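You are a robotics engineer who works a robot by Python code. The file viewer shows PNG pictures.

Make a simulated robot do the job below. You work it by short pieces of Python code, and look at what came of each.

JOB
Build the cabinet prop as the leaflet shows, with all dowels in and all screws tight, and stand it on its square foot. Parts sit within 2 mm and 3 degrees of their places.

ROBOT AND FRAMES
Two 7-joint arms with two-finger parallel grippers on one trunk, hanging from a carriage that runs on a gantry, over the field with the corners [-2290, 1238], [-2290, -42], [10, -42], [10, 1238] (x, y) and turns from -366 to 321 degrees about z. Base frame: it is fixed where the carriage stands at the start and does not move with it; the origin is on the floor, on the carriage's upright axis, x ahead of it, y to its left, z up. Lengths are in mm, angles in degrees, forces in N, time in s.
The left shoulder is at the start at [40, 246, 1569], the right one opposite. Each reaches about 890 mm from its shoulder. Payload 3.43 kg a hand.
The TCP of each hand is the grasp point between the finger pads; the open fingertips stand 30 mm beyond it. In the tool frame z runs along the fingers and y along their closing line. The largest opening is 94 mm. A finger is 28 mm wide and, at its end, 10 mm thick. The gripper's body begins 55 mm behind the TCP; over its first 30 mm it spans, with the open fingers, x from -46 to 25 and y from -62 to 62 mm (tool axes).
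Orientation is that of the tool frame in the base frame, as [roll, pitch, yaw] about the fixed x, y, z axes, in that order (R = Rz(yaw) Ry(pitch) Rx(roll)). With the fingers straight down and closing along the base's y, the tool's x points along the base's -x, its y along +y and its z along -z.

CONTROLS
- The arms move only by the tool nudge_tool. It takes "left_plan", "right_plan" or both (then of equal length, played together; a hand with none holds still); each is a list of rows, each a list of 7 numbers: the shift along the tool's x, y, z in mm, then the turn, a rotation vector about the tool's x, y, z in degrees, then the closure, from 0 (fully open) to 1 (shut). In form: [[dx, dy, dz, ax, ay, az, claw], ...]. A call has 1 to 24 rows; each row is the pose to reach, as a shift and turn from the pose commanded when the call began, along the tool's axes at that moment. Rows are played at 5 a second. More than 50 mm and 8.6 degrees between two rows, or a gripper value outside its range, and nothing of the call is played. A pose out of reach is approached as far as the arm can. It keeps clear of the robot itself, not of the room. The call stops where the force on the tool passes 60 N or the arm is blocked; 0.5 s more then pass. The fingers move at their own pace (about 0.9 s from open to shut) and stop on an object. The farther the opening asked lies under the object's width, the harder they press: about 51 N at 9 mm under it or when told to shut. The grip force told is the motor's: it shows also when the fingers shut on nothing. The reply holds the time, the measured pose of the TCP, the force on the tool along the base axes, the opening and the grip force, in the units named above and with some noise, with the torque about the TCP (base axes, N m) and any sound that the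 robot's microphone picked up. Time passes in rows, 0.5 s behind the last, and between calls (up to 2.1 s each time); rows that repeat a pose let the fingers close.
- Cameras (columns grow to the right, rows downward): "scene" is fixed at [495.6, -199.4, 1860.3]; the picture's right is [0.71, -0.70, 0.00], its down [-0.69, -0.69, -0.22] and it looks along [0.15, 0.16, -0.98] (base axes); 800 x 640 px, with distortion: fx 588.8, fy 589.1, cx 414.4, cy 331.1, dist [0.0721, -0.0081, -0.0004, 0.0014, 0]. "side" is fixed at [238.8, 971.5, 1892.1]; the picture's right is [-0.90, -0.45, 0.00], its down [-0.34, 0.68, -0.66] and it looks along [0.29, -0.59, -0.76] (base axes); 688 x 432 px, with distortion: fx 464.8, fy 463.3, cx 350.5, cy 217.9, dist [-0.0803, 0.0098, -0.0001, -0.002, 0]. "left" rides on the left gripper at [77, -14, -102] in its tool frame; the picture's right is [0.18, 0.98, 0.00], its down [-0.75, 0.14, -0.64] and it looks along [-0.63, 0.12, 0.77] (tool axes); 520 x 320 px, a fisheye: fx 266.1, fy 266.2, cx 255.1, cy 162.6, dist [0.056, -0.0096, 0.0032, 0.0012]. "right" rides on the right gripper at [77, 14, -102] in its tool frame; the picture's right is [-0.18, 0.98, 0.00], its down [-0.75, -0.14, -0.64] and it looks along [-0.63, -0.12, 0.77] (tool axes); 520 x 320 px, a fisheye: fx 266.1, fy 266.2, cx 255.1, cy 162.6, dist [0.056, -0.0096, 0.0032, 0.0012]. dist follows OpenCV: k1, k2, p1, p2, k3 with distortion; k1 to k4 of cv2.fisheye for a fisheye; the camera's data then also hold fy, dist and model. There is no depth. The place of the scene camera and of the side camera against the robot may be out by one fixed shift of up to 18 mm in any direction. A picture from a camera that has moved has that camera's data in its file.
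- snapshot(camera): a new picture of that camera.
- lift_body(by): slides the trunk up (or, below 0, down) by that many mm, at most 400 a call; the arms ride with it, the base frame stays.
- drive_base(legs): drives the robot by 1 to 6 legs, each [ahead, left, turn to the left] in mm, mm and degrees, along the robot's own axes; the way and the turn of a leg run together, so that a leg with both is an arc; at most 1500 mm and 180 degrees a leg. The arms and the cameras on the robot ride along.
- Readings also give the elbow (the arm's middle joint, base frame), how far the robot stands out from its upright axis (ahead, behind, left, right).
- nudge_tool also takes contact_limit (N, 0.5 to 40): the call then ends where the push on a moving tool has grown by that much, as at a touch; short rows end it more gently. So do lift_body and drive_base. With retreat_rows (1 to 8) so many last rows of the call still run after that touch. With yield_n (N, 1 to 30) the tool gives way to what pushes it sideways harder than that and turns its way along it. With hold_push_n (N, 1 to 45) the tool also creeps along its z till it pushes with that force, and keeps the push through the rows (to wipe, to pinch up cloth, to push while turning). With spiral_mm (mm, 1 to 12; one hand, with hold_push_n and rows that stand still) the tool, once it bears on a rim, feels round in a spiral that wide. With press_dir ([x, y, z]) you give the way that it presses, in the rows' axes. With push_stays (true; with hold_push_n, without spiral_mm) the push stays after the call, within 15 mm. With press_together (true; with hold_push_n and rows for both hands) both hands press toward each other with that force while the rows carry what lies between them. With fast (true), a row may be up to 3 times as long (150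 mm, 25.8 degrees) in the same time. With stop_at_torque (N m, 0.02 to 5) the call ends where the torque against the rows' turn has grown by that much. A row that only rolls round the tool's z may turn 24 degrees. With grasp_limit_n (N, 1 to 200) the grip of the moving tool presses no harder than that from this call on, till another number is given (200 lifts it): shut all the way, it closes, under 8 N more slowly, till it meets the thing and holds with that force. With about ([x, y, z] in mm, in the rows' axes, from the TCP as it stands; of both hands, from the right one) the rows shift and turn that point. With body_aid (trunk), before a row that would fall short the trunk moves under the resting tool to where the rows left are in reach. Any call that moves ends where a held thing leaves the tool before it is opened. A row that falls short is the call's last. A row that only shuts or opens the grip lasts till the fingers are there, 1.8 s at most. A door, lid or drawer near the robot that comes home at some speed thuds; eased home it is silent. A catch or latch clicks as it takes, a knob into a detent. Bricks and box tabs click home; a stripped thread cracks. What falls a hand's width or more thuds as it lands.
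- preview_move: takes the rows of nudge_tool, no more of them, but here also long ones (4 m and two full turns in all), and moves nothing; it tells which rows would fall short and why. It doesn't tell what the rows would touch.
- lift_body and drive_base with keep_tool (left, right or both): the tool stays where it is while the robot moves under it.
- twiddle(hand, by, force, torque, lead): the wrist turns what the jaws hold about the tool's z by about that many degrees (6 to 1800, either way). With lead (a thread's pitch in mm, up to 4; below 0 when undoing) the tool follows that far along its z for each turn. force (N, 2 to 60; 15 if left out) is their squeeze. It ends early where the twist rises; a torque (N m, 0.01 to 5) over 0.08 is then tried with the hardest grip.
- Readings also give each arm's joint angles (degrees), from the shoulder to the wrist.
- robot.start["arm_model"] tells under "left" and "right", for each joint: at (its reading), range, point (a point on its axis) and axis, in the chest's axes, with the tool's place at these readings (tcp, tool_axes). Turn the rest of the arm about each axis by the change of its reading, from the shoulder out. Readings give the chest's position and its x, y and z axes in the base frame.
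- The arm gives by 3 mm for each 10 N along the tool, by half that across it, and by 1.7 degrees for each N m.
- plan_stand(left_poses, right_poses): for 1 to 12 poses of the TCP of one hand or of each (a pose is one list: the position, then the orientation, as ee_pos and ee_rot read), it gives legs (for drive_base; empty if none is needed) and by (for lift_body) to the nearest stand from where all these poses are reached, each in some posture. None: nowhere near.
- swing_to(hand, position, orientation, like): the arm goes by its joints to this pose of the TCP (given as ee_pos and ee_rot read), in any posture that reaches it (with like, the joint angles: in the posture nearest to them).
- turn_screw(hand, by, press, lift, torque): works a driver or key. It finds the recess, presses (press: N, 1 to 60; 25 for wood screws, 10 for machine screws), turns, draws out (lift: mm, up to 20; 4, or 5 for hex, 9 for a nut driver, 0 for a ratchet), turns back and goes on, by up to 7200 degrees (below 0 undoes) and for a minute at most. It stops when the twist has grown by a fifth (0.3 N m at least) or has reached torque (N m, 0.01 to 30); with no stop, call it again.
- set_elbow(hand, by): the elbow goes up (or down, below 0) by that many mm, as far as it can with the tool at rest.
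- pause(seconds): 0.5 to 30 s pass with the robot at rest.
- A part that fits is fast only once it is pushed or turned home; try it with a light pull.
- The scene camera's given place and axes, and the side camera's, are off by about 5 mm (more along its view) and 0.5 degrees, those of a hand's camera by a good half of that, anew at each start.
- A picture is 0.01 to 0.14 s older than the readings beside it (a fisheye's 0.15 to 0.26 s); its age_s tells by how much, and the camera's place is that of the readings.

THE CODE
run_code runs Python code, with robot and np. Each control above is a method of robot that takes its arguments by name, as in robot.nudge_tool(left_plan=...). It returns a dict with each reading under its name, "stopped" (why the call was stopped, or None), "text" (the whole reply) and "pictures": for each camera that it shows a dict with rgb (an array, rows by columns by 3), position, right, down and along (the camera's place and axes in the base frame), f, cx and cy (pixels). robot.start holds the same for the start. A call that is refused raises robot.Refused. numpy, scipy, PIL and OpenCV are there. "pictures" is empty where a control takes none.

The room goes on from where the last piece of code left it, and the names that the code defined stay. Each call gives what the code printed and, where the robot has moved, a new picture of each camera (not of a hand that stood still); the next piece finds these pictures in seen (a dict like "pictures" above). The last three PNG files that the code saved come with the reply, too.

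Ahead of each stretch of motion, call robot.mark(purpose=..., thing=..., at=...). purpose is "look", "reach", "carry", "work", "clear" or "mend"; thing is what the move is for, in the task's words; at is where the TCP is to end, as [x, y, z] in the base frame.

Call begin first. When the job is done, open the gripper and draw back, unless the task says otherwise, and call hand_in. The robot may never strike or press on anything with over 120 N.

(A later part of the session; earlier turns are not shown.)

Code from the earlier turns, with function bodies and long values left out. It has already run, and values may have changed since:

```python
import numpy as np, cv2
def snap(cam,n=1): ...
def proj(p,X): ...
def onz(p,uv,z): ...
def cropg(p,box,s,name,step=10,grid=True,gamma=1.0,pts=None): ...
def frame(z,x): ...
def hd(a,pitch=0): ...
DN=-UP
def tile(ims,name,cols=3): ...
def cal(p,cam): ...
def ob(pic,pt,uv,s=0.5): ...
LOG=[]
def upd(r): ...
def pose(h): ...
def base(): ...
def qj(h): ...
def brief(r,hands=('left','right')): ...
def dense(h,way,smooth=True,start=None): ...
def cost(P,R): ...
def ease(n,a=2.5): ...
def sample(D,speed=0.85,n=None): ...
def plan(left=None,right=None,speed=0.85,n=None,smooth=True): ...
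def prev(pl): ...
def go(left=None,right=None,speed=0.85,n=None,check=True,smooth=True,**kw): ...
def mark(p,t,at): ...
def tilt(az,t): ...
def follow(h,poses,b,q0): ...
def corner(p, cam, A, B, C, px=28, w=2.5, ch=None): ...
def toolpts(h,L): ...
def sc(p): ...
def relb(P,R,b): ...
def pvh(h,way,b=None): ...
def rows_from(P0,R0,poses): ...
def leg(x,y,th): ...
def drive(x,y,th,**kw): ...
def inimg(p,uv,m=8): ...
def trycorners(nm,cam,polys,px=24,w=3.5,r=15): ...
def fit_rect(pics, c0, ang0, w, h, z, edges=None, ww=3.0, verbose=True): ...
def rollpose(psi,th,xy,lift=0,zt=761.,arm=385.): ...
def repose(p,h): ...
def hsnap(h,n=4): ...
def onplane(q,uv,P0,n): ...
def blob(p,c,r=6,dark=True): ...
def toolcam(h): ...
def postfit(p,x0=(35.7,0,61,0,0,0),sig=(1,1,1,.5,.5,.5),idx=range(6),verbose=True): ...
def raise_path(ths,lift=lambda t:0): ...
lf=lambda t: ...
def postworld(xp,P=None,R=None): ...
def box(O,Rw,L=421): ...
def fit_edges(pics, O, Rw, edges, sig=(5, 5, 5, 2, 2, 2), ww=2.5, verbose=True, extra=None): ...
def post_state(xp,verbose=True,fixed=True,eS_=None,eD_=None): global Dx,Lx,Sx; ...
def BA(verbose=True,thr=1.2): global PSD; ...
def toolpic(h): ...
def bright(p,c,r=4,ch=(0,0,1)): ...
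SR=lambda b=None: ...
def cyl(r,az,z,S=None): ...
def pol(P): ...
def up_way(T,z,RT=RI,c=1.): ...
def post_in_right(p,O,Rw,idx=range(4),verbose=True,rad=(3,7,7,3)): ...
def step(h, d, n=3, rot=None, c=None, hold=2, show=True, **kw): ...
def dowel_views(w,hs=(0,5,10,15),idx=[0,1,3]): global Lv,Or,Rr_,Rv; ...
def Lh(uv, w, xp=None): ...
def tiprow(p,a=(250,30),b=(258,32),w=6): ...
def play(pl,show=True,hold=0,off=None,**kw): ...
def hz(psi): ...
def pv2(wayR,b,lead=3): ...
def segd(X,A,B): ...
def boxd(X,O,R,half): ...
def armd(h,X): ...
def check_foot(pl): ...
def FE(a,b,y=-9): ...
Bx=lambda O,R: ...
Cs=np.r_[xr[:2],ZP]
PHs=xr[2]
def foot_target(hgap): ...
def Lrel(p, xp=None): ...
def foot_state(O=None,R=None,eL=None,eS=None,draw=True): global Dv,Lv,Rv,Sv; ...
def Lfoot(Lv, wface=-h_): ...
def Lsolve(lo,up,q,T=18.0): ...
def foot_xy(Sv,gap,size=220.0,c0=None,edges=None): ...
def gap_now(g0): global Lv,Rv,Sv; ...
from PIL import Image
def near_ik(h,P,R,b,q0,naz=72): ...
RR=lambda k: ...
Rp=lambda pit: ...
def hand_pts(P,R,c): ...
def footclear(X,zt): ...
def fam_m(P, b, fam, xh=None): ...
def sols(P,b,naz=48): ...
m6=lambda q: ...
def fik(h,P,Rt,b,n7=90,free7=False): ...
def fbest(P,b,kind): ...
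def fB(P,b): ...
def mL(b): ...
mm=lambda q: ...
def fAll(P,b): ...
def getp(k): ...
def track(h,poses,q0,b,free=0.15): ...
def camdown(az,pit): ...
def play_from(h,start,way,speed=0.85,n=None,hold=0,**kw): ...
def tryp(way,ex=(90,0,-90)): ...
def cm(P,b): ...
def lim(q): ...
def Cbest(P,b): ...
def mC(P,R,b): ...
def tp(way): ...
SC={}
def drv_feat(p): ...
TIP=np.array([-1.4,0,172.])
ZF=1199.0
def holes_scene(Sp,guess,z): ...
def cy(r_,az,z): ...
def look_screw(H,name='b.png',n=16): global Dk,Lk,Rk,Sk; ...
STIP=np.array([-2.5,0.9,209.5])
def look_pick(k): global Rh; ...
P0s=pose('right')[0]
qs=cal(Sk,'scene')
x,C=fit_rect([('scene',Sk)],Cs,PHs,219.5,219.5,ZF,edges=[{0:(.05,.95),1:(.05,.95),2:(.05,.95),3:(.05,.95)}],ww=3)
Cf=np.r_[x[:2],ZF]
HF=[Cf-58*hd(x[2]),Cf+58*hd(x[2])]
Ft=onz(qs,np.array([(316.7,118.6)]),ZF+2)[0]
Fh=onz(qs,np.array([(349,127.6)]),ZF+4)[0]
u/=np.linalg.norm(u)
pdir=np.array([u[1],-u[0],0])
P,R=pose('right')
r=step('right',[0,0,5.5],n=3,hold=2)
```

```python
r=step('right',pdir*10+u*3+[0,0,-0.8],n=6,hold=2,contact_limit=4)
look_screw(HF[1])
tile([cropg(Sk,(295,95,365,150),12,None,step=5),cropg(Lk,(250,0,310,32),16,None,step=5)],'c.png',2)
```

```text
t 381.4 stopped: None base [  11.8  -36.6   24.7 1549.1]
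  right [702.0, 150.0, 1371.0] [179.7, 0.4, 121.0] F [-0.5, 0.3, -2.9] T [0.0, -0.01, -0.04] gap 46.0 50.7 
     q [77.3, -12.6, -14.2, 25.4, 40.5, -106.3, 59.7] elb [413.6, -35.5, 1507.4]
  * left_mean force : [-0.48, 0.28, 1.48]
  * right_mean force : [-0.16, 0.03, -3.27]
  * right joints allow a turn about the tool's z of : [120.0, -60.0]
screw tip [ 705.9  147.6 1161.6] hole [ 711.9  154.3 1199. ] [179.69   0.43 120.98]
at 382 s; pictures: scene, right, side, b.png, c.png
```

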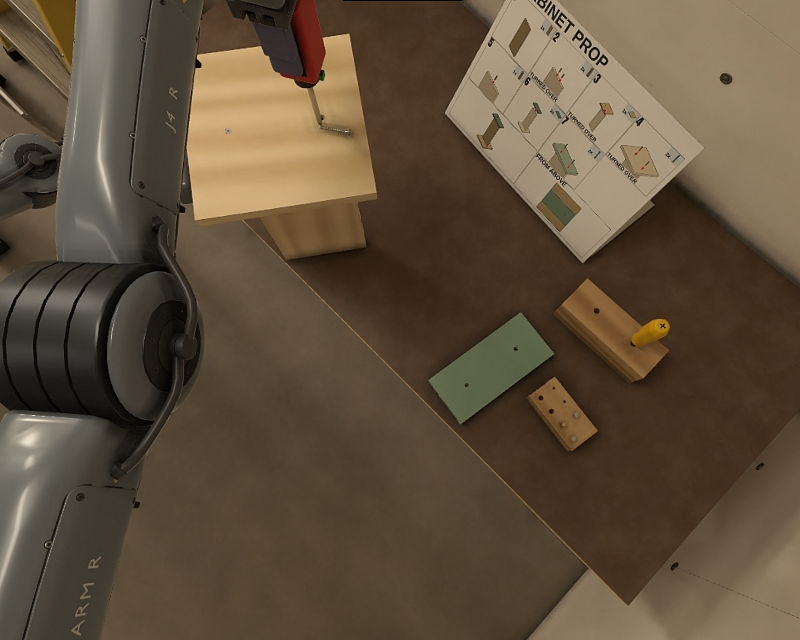

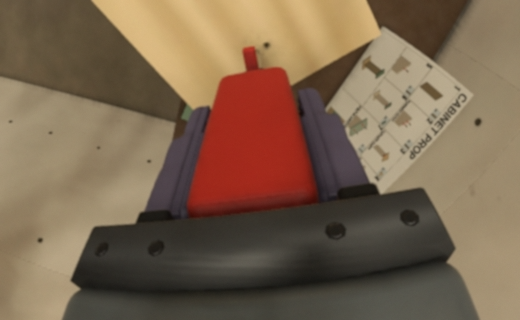

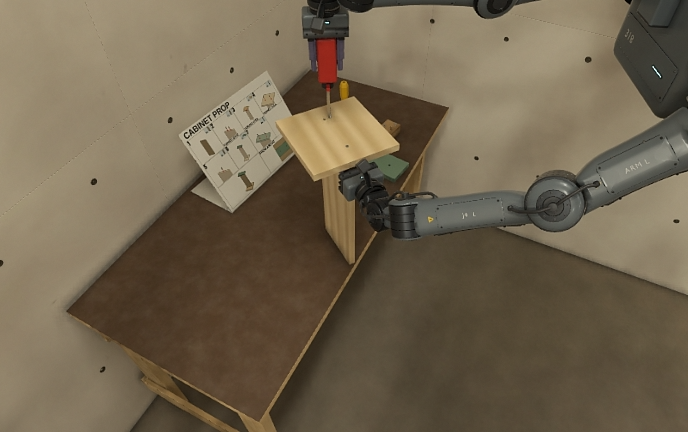

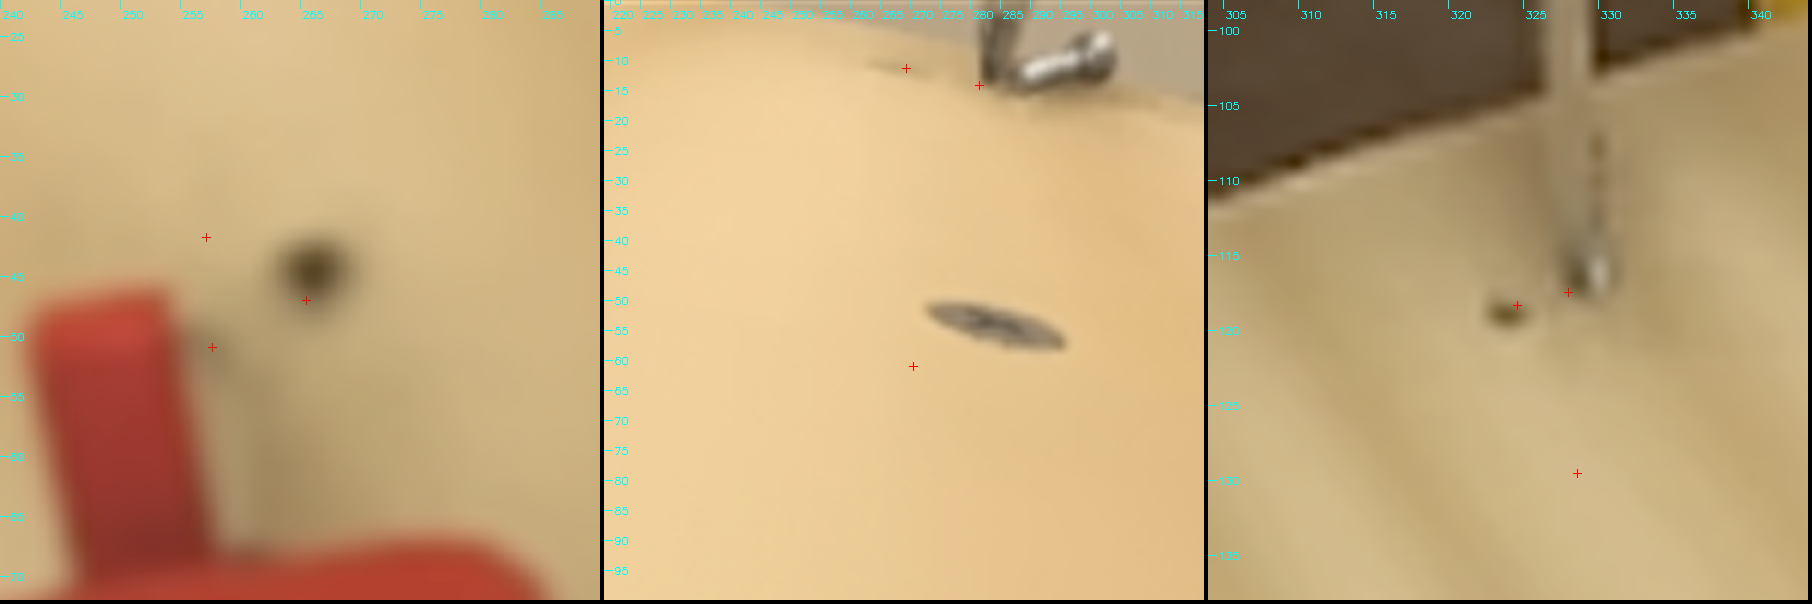

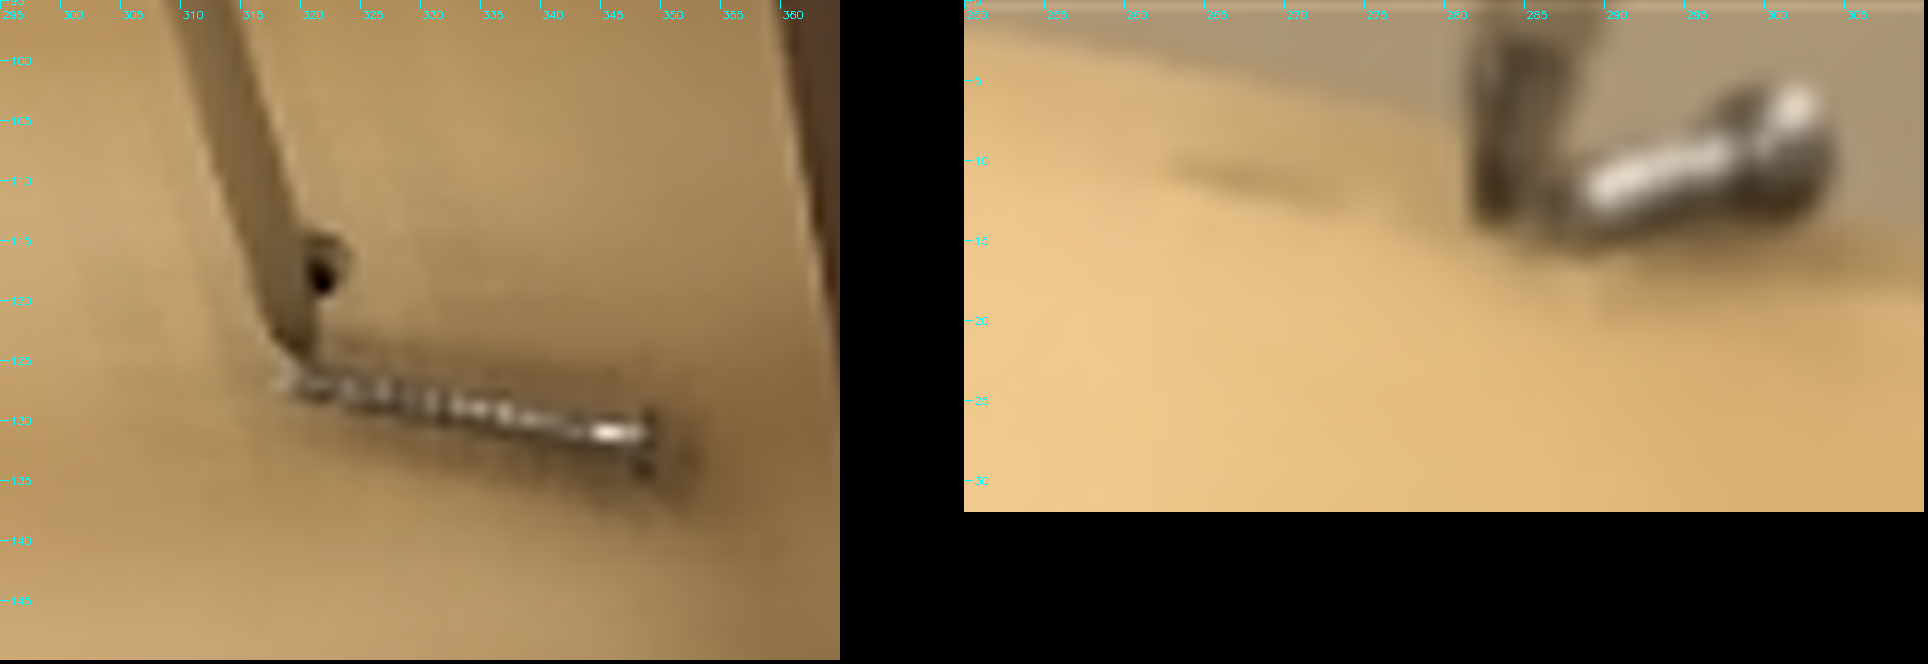

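```python
qs=cal(Sk,'scene')
for k in ('s3','s4'):
    uv=bright(Sk,proj(qs,[SC[k]])[0],r=5);X=onz(qs,uv[None],802.9)[0];print(k,np.round(X,1),np.round(X-SC[k],1));SC[k]=(X+SC[k])/2
P,R=pose('right');RS=frame(DN,hd(135))
T=SC['s3']+[0.3,0.5,10+135]-RS@TIP
way=[(P+[0,0,18]-1.5*pdir,R,1.),(cy(680,29,1402),frame(DN,hd(123)),1.),(cy(678,20,1395),frame(DN,hd(125)),1.),(cy(664,4,1290),frame(DN,hd(130)),1.),(T,RS,1.)]
pl=plan(right=way,n=22);print([round(footclear(np.array([p+R_@TIP]),ZF)) for p,R_,c in pl['right']])
mark('reach','screw',T-[0,0,135])
r=go(right=way,n=22,hold=1)
if r is not None and not r['stopped']:
    tipz=(pose('right')[0]+pose('right')[1]@TIP);print(tipz)
    r=upd(robot.lift_body(by=-float(tipz[2]-802.9-8),keep_tool='left'));brief(r)
    qh,tip=look_pick('s3')
```

```text
s3 [ 760.6 -371.6  802.9] [-0.8 -0.   0. ]
s4 [ 725.3 -396.   802.9] [ 0.3 -0.2  0. ]
[13, 26, 30, 38, 60, 85, 109, 131, 154, 178, 202, 227, 254, 281, 308, 335, 362, 388, 415, 441, 462, 473]
t 386.4 stopped: None base [  11.8  -36.6   24.7 1549.1]
  right [760.1, -370.6, 1119.0] [-179.8, 0.1, 134.7] F [0.2, -0.1, -2.7] T [0.0, 0.02, 0.01] gap 46.0 50.5 
     q [42.0, 23.5, 23.7, 42.9, 25.9, -90.1, 11.2] elb [412.9, -286.0, 1343.8]
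  * right joints allow a turn about the tool's z of : [200.0, -260.0]
[ 760.87 -372.23  947.  ]
t 389.1 stopped: None base [  11.7  -36.6   24.7 1412.3]
  left [626.1, 214.1, 1141.9] [120.7, -89.8, 24.3] F [-0.7, 0.4, 0.6] T [0.26, 0.48, 0.06] gap 22.4 50.8 
     q [36.0, 11.4, -30.2, 68.0, -35.8, 11.0, -155.7] elb [120.6, 339.7, 1158.6]
  right [758.5, -370.0, 983.6] [-179.8, 0.0, 134.7] F [0.9, 0.5, -4.4] T [-0.02, 0.01, -0.01] gap 46.0 50.1 
     q [41.8, 23.5, 23.7, 43.4, 25.5, -90.5, 11.6] elb [416.3, -286.5, 1204.1]
tip [ 758.91 -371.22  811.61] [-179.82183758761963, -0.043994541431499064, 134.68838750270683]
at 389 s; pictures: scene, right, left, side, b.png
```

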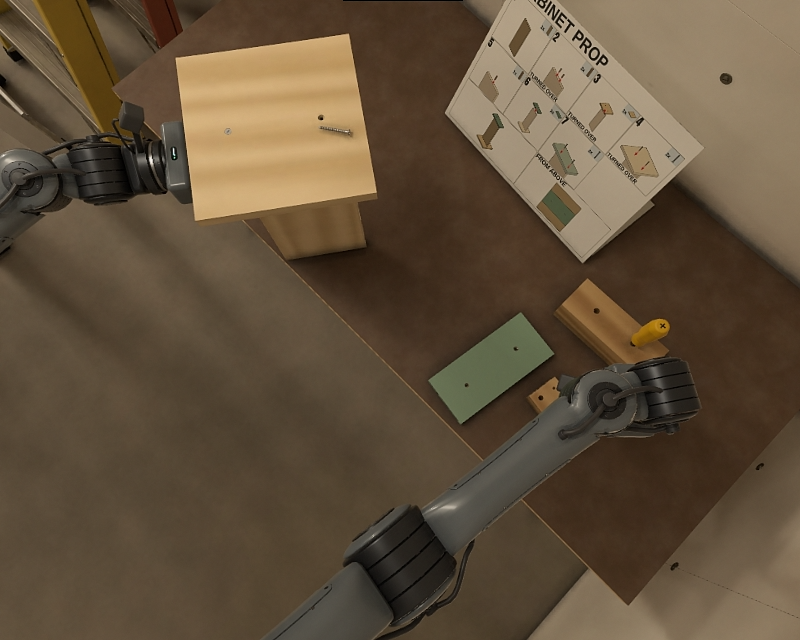

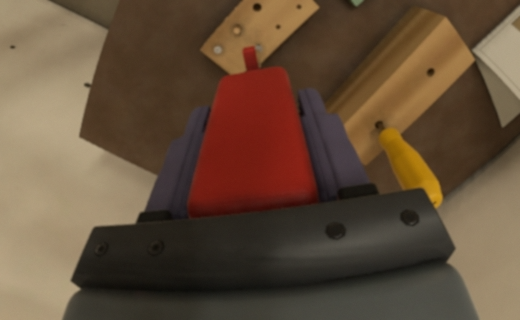

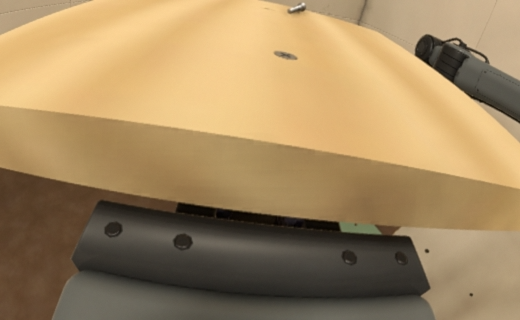

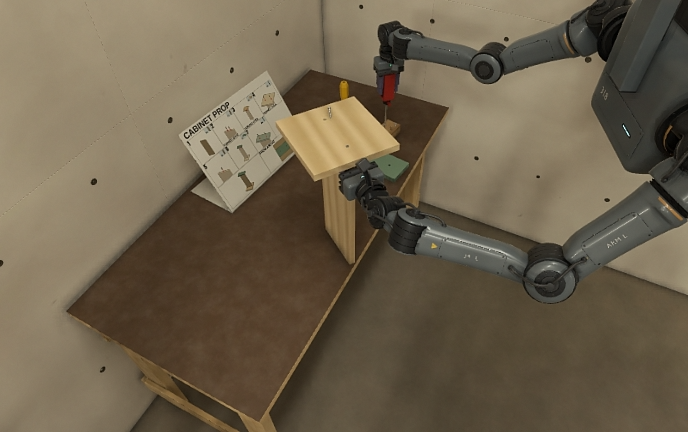

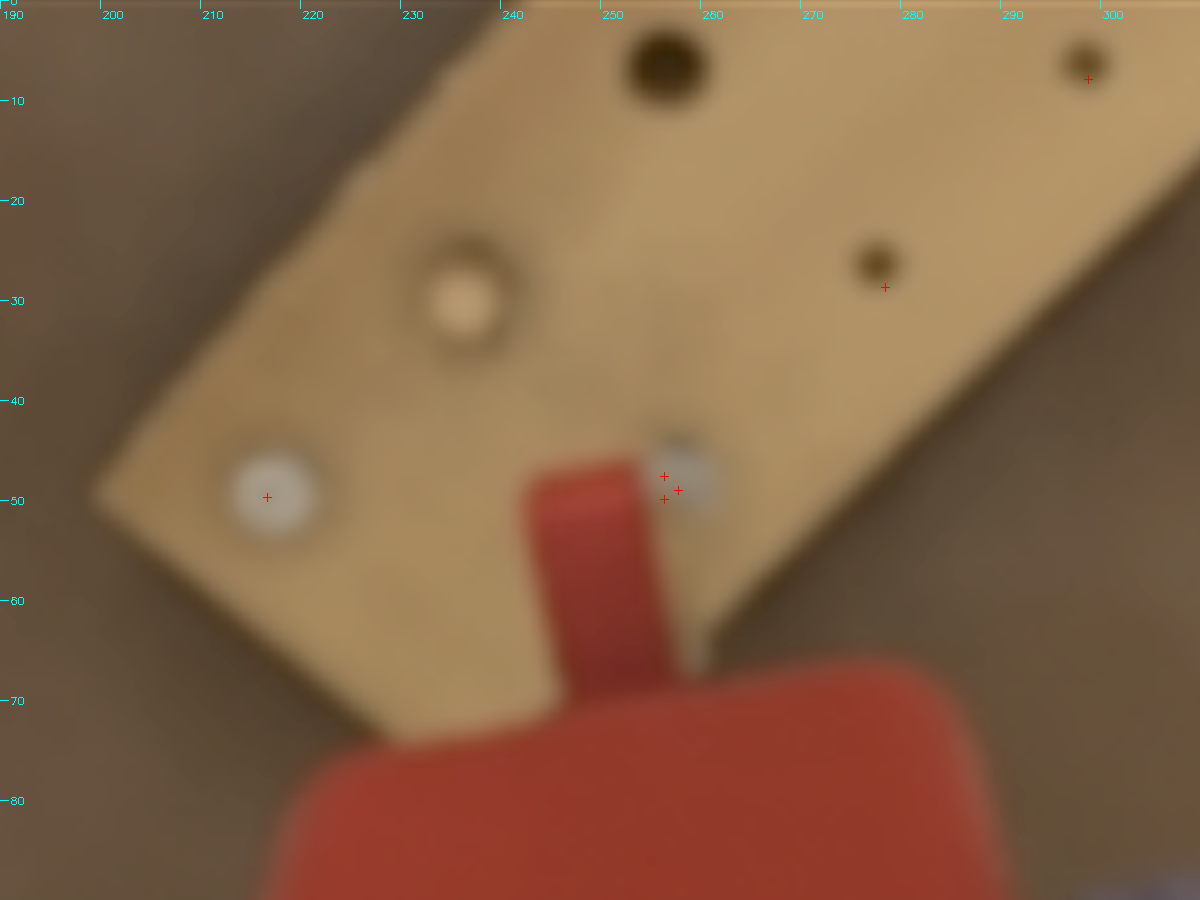

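```python
X=onz(qh,np.array([(257.7,48.2)]),802.9)[0];d=X-tip;print(d)
r=step('right',[d[0]*0.9,d[1]*0.9,-3.5],n=2,hold=1)
r=upd(robot.turn_screw(hand='right',by=360,press=5,lift=20));brief(r,['right'])
qh,tip=look_pick('s3')
```

```text
[ 1.5   0.26 -8.71]
t 389.9 stopped: None base [  11.8  -36.6   24.7 1412.2]
  right [760.1, -370.0, 980.5] [-179.8, 0.0, 134.7] F [0.0, 0.7, -3.5] T [-0.01, 0.01, -0.02] gap 46.0 50.7 
     q [42.3, 23.5, 23.8, 42.1, 25.1, -89.5, 11.9] elb [414.8, -286.2, 1204.9]
  * right joints allow a turn about the tool's z of : [190.0, -260.0]
t 418.6 stopped: None base [  11.8  -36.6   24.7 1412.2]
  right [760.5, -369.7, 993.4] [-179.8, 0.0, 134.7] F [0.5, 0.7, -2.4] T [-0.01, 0.01, -0.02] gap 46.0 50.2 
     q [41.8, 23.7, 22.9, 44.7, 25.8, -92.0, 11.6] elb [414.9, -286.1, 1207.4]
  * left_mean force : [-1.45, 0.88, -0.04]
  * right_mean force : [-0.11, -0.04, -3.16]
  * turned : 0.0
tip [ 760.85 -370.86  821.55] [-179.8627851152174, -0.013419308749910156, 134.71629364347012]
at 419 s; pictures: scene, right, left, side, b.png
```

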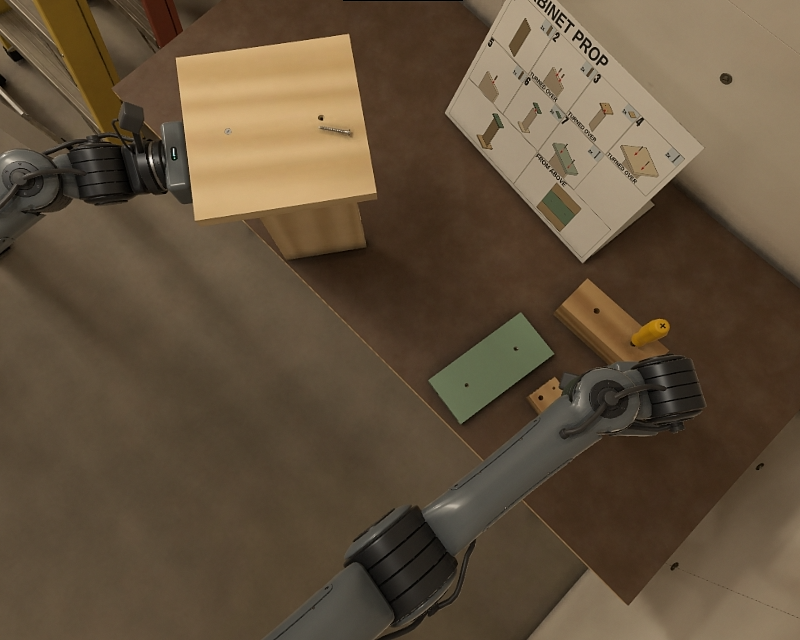

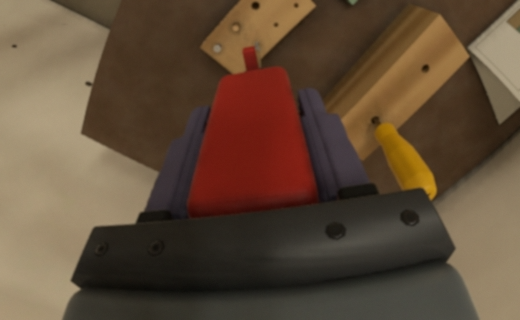

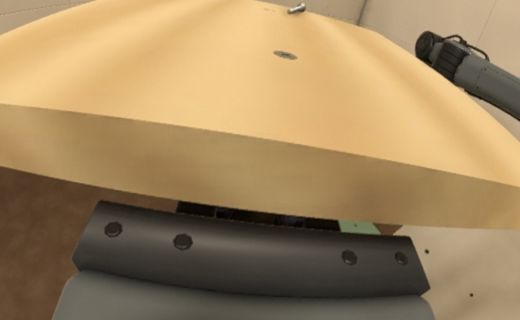

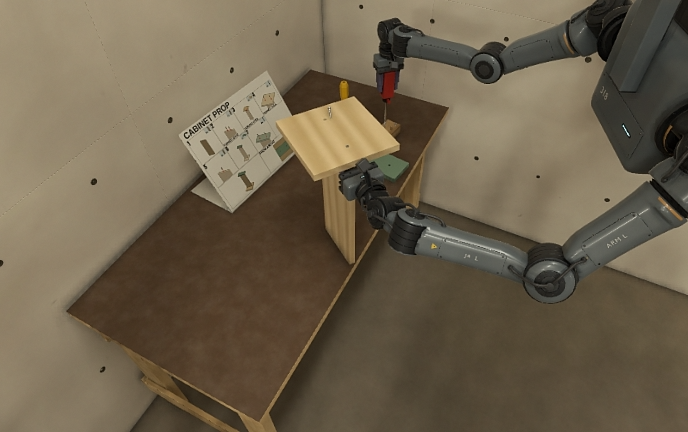

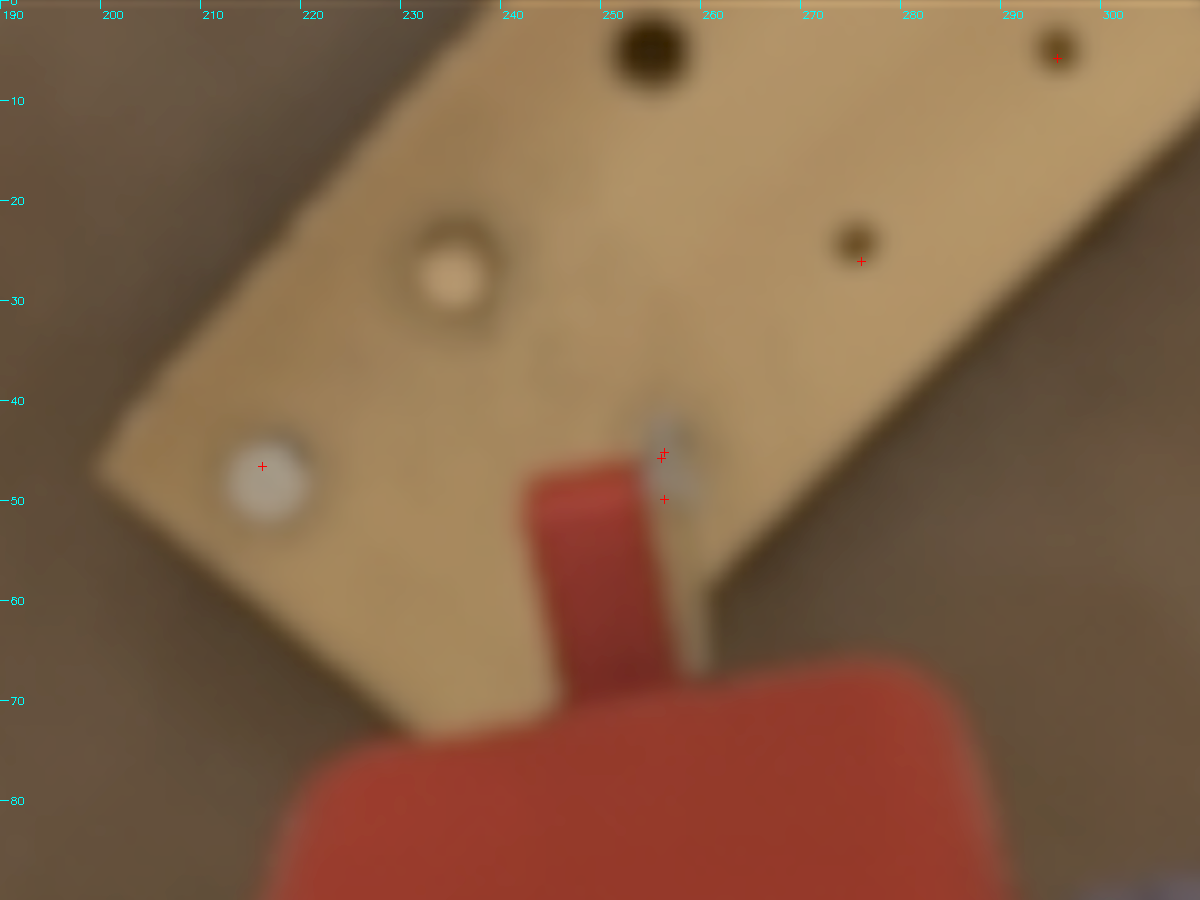

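```python
mark('carry','screw',pose('right')[0]+[0,0,137])
r=upd(robot.lift_body(by=137,keep_tool='left'));brief(r)
Sj=snap('scene',12)
x,C=fit_rect([('scene',Sj)],Cs,PHs,219.5,219.5,ZF,edges=[{i:(.05,.95) for i in range(4)}],ww=3)
Cf=np.r_[x[:2],ZF];HF=[Cf-58*hd(x[2]),Cf+58*hd(x[2])];print(np.round(HF,1))
Rj=hsnap('right',8);Image.fromarray(cropg(Rj,(215,0,285,70),10,None,gamma=0.7)).save('a.png')
RH=frame(DN,hd(120));T=HF[1]+[1.0,0.5,8]-RH@STIP;print(T)
way=[(cy(664,4,1300),frame(DN,hd(130)),1.),(cy(682,20,1432),frame(DN,hd(123)),1.),(cy(686,29,1440),frame(DN,hd(121)),1.),(cy(688,34.3,1431),RH,1.),(T,RH,1.)]
pl=plan(right=way,n=22);print([round(footclear(np.array([p+R_@STIP,p+R_@TIP]),ZF)) for p,R_,c in pl['right']])
mark('carry','screw',T)
r=go(right=way,n=22,hold=2)
look_screw(HF[1],n=24)
tile([cropg(Sk,(303,88,335,124),22,None,step=5),cropg(Lk,(250,0,290,32),22,None,step=5)],'c.png',2)
```

```text
t 421.3 stopped: None base [  11.8  -36.6   24.7 1550. ]
  left [626.2, 214.1, 1142.2] [0.4, -88.4, 144.5] F [-0.7, 0.9, 3.1] T [-0.32, -0.42, -0.06] gap 22.4 51.0 
     q [42.0, 4.3, -41.3, 32.5, -30.6, 37.4, -167.0] elb [165.9, 308.9, 1312.8]
  right [760.2, -369.7, 1130.1] [-179.8, 0.0, 134.7] F [0.6, -0.1, -4.0] T [-0.01, 0.01, -0.01] gap 46.0 50.7 
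     q [41.7, 23.7, 23.0, 44.8, 25.7, -92.0, 11.7] elb [413.4, -286.5, 1340.2]
fit [664.22 187.8  -35.14] [(0, 0, 0.1, 0.17), (0, 1, 0.28, 0.1), (0, 2, 0.09, 0.14), (0, 3, 0.32, 0.17)]
[[ 616.8  221.2 1199. ]
 [ 711.7  154.4 1199. ]]
[ 710.62  156.63 1416.5 ]
[457, 435, 409, 382, 356, 329, 303, 277, 251, 227, 205, 184, 163, 141, 121, 98, 73, 49, 32, 27, 18, 8]
t 426.2 stopped: None base [  11.8  -36.6   24.7 1549.9]
  right [710.0, 155.8, 1418.5] [179.8, 0.0, 120.4] F [0.6, -0.2, -3.2] T [0.0, 0.03, 0.01] gap 46.0 50.4 
     q [86.3, -13.3, -8.1, 16.2, 30.6, -104.2, 68.3] elb [416.6, -34.5, 1558.1]
  * left_mean force : [-1.4, 0.47, 2.7]
  * right_mean force : [-0.14, 0.46, -3.64]
  * right joints allow a turn about the tool's z of : [100.0, -70.0]
screw tip [ 712.6  154.5 1209.2] hole [ 711.7  154.4 1199. ] [179.8   -0.01 120.37]
at 426 s; pictures: scene, right, left, side, a.png, b.png, c.png
```

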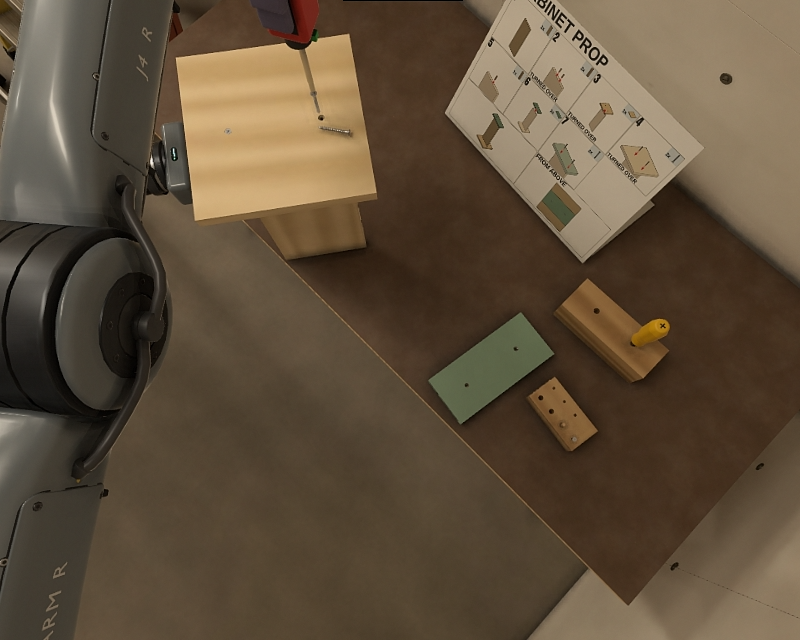

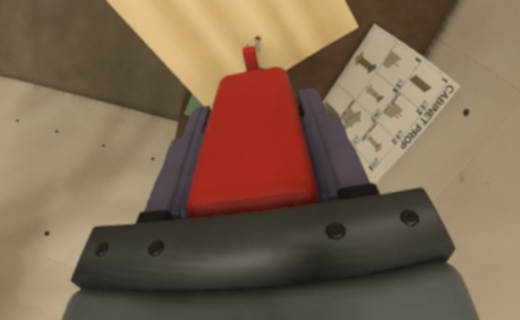

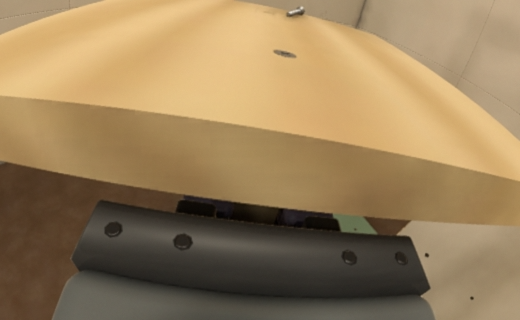

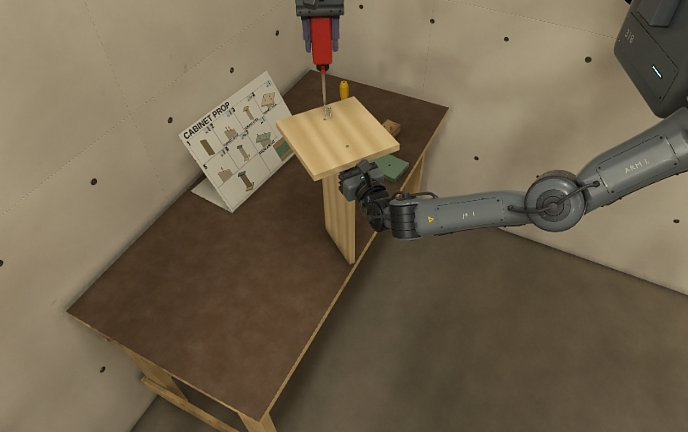

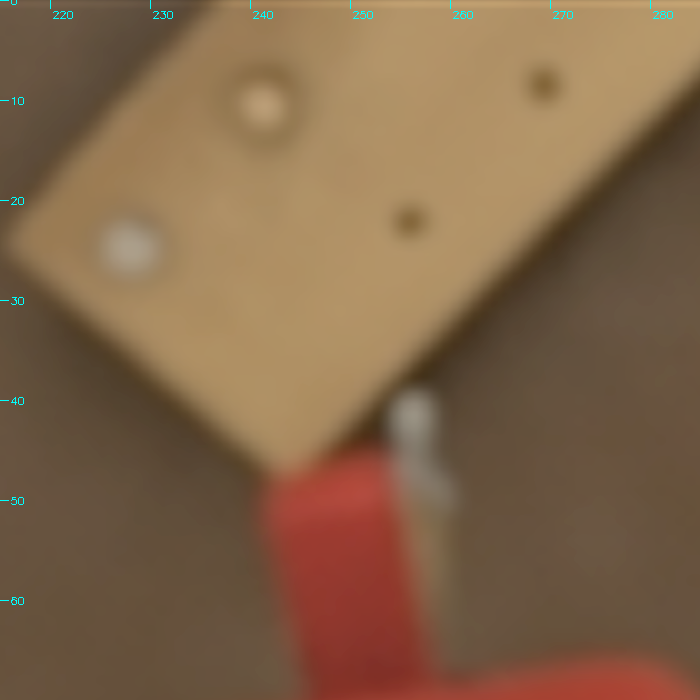

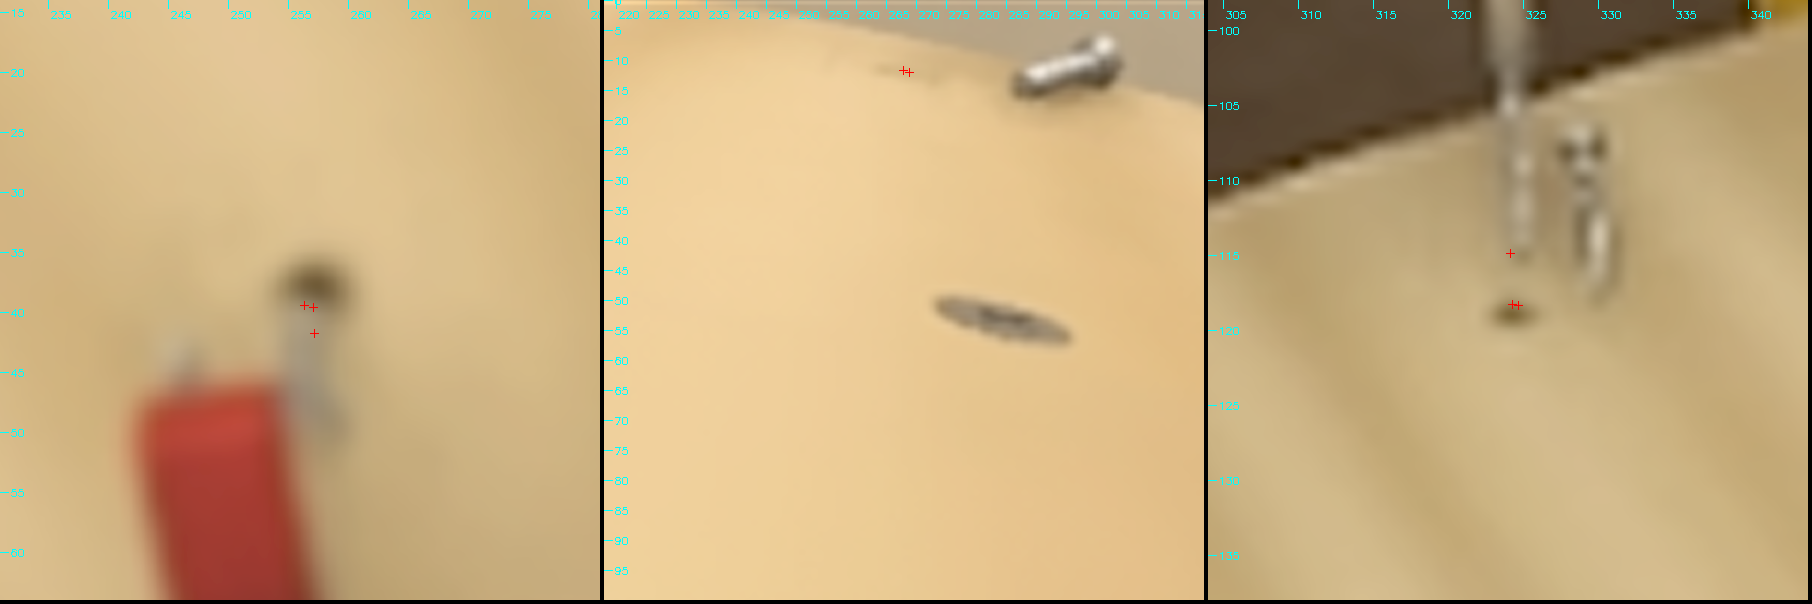

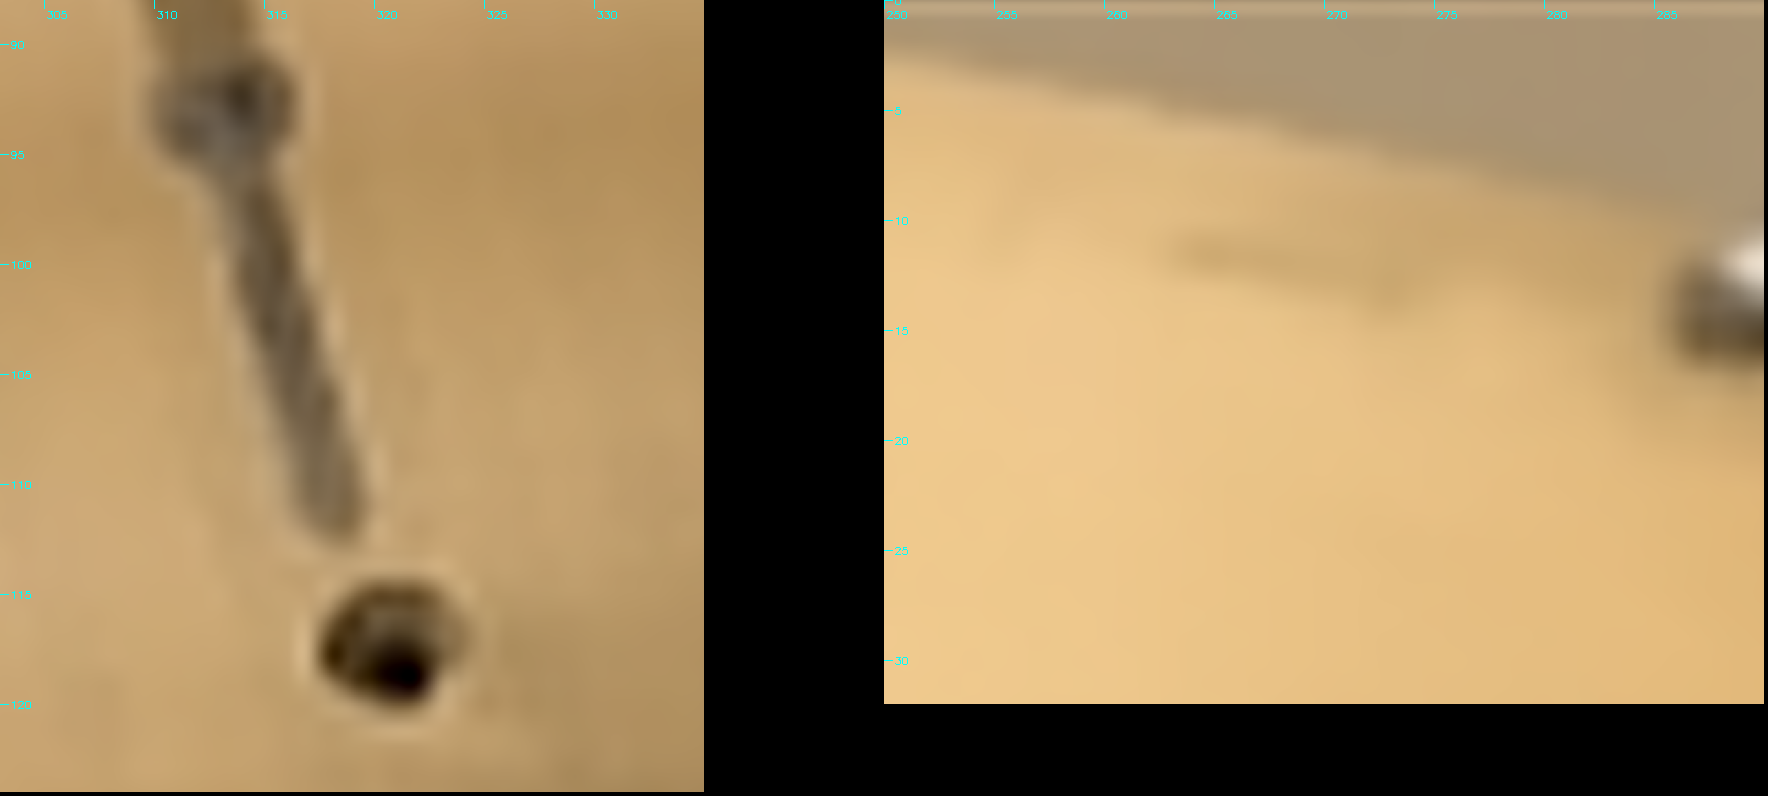

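```python
r=step('right',[1.5,-0.3,-7.5],n=3,hold=2)
def look2():
    look_screw(HF[1],n=24)
    tile([cropg(Sk,(305,92,335,124),24,None,step=5),cropg(Lk,(255,0,285,24),32,None,step=5,gamma=1.5)],'c.png',2)
look2()
```

```text
t 427.3 stopped: None base [  11.8  -36.6   24.7 1549.9]
  right [711.5, 156.4, 1410.0] [179.8, 0.0, 120.4] F [-0.1, -0.4, -3.6] T [-0.01, -0.02, -0.03] gap 46.0 50.2 
     q [86.0, -13.1, -7.0, 15.3, 28.7, -102.8, 69.8] elb [415.3, -32.8, 1557.8]
  * left_mean force : [-1.15, 0.66, 2.11]
  * right_mean force : [0.6, -0.15, -2.97]
  * right joints allow a turn about the tool's z of : [100.0, -70.0]
screw tip [ 714.3  155.2 1200.8] hole [ 711.7  154.4 1199. ] [179.78  -0.01 120.36]
at 428 s; pictures: scene, right, side, b.png, c.png
```

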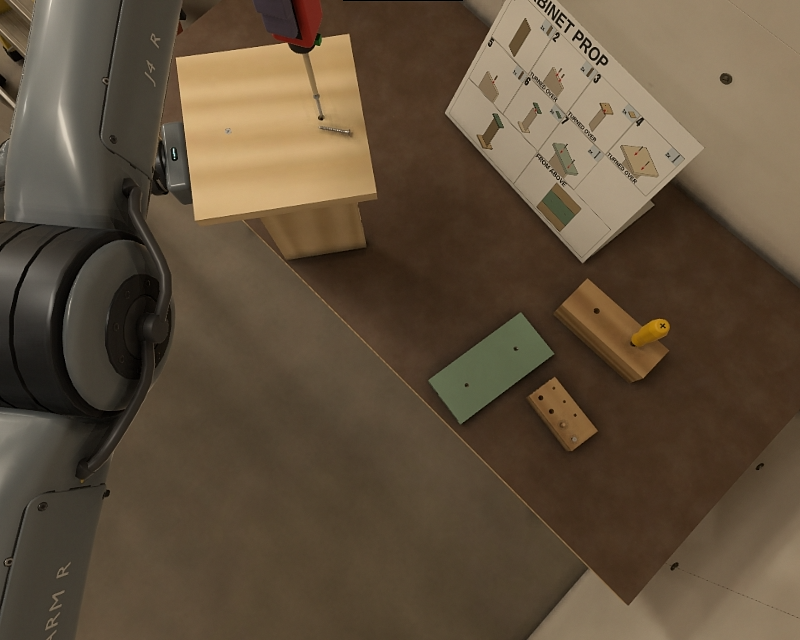

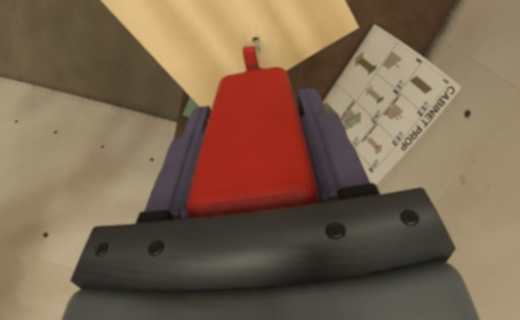

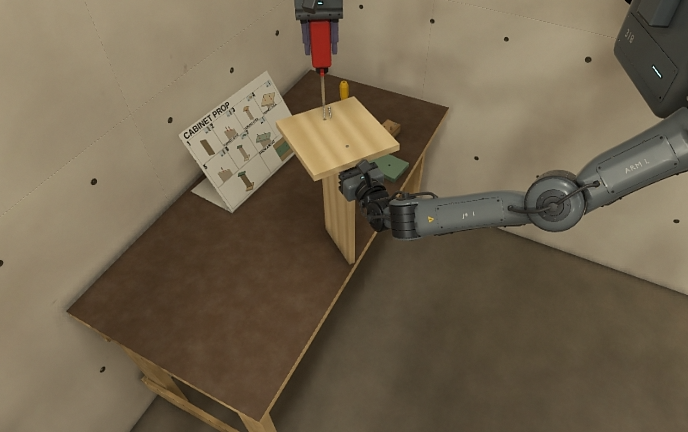

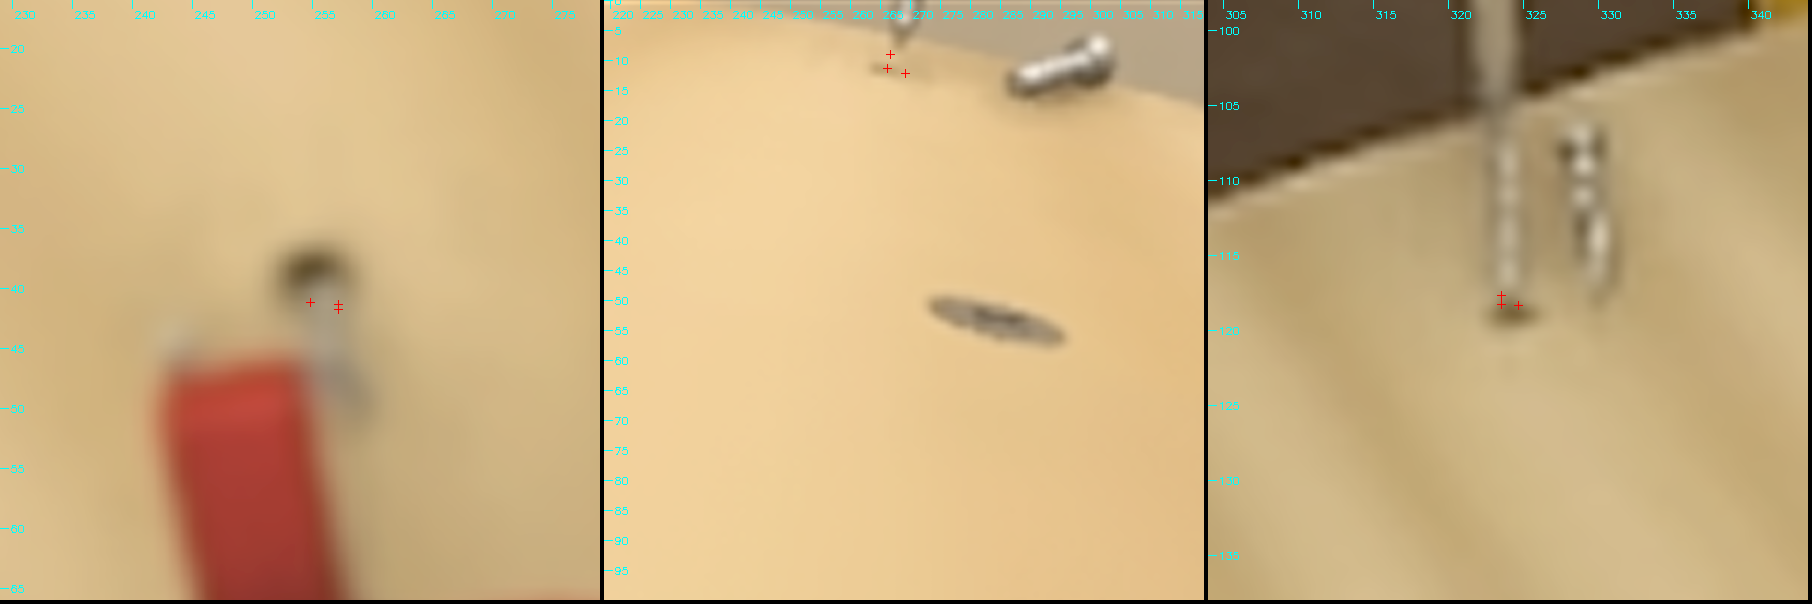

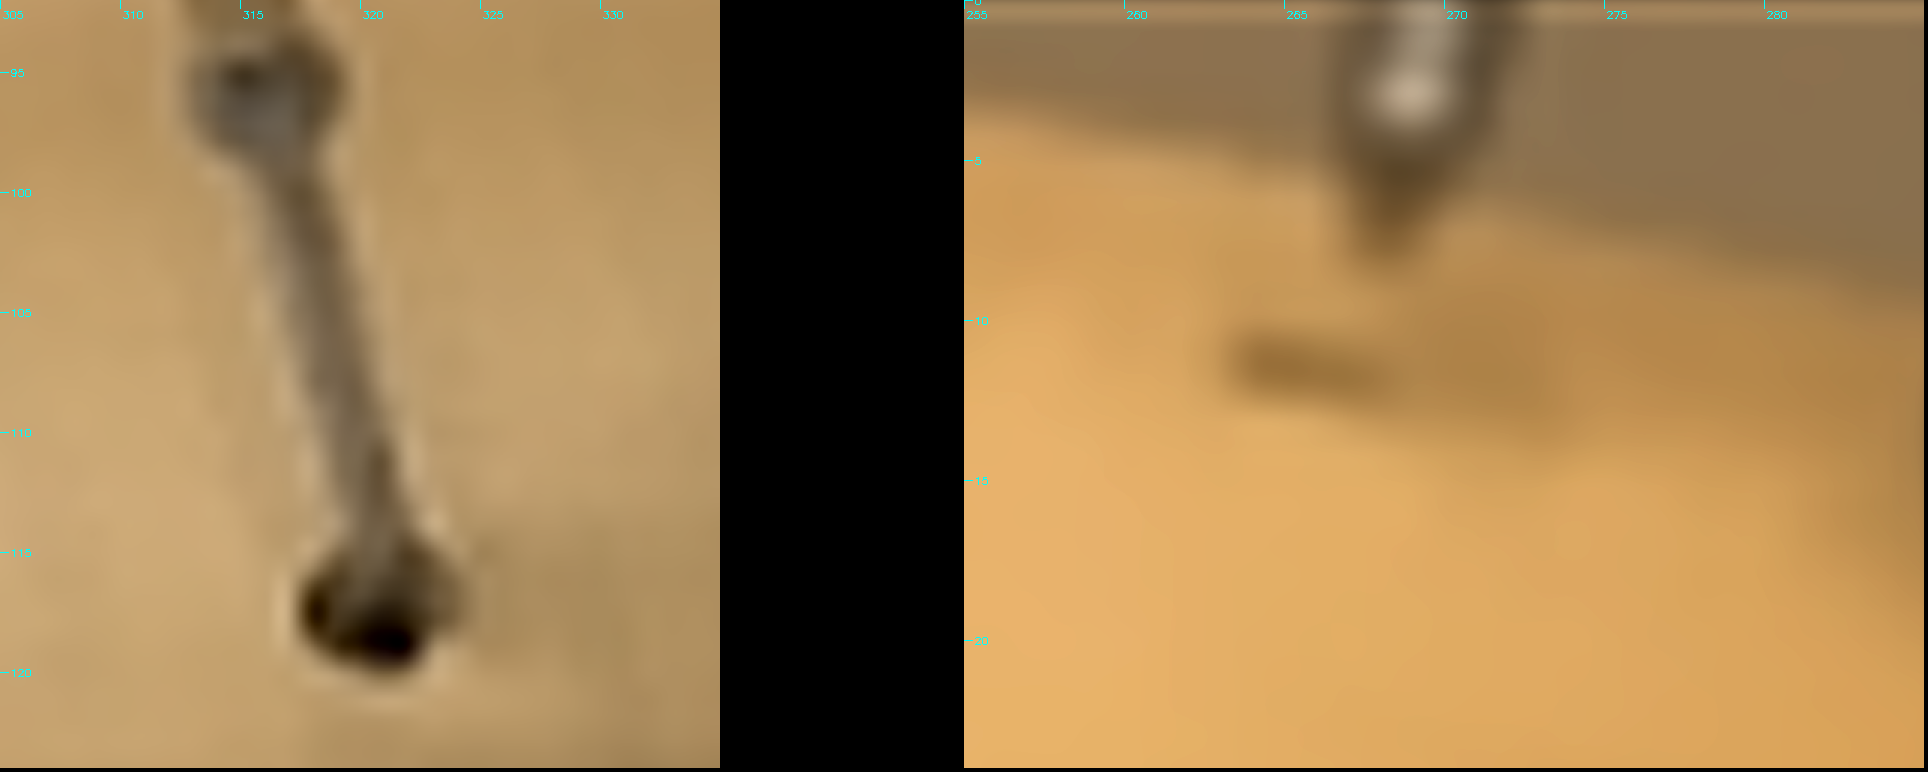

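```python
r=step('right',[-0.9,-0.2,-2.0],n=2,hold=3)
look2()
```

```text
t 428.7 stopped: None base [  11.8  -36.6   24.7 1549.9]
  right [710.0, 156.2, 1408.6] [179.8, 0.0, 120.4] F [-0.4, -0.4, -3.1] T [-0.02, -0.03, 0.01] gap 46.0 51.0 
     q [85.5, -13.3, -7.8, 16.1, 30.5, -103.2, 68.4] elb [414.7, -32.7, 1554.1]
  * left_mean force : [-1.81, 0.28, 2.32]
  * right_mean force : [-0.09, 0.63, -2.96]
  * right joints allow a turn about the tool's z of : [100.0, -70.0]
screw tip [ 712.6  155.  1199. ] hole [ 711.7  154.4 1199. ] [179.79  -0.01 120.34]
at 429 s; pictures: scene, side, b.png, c.png
```

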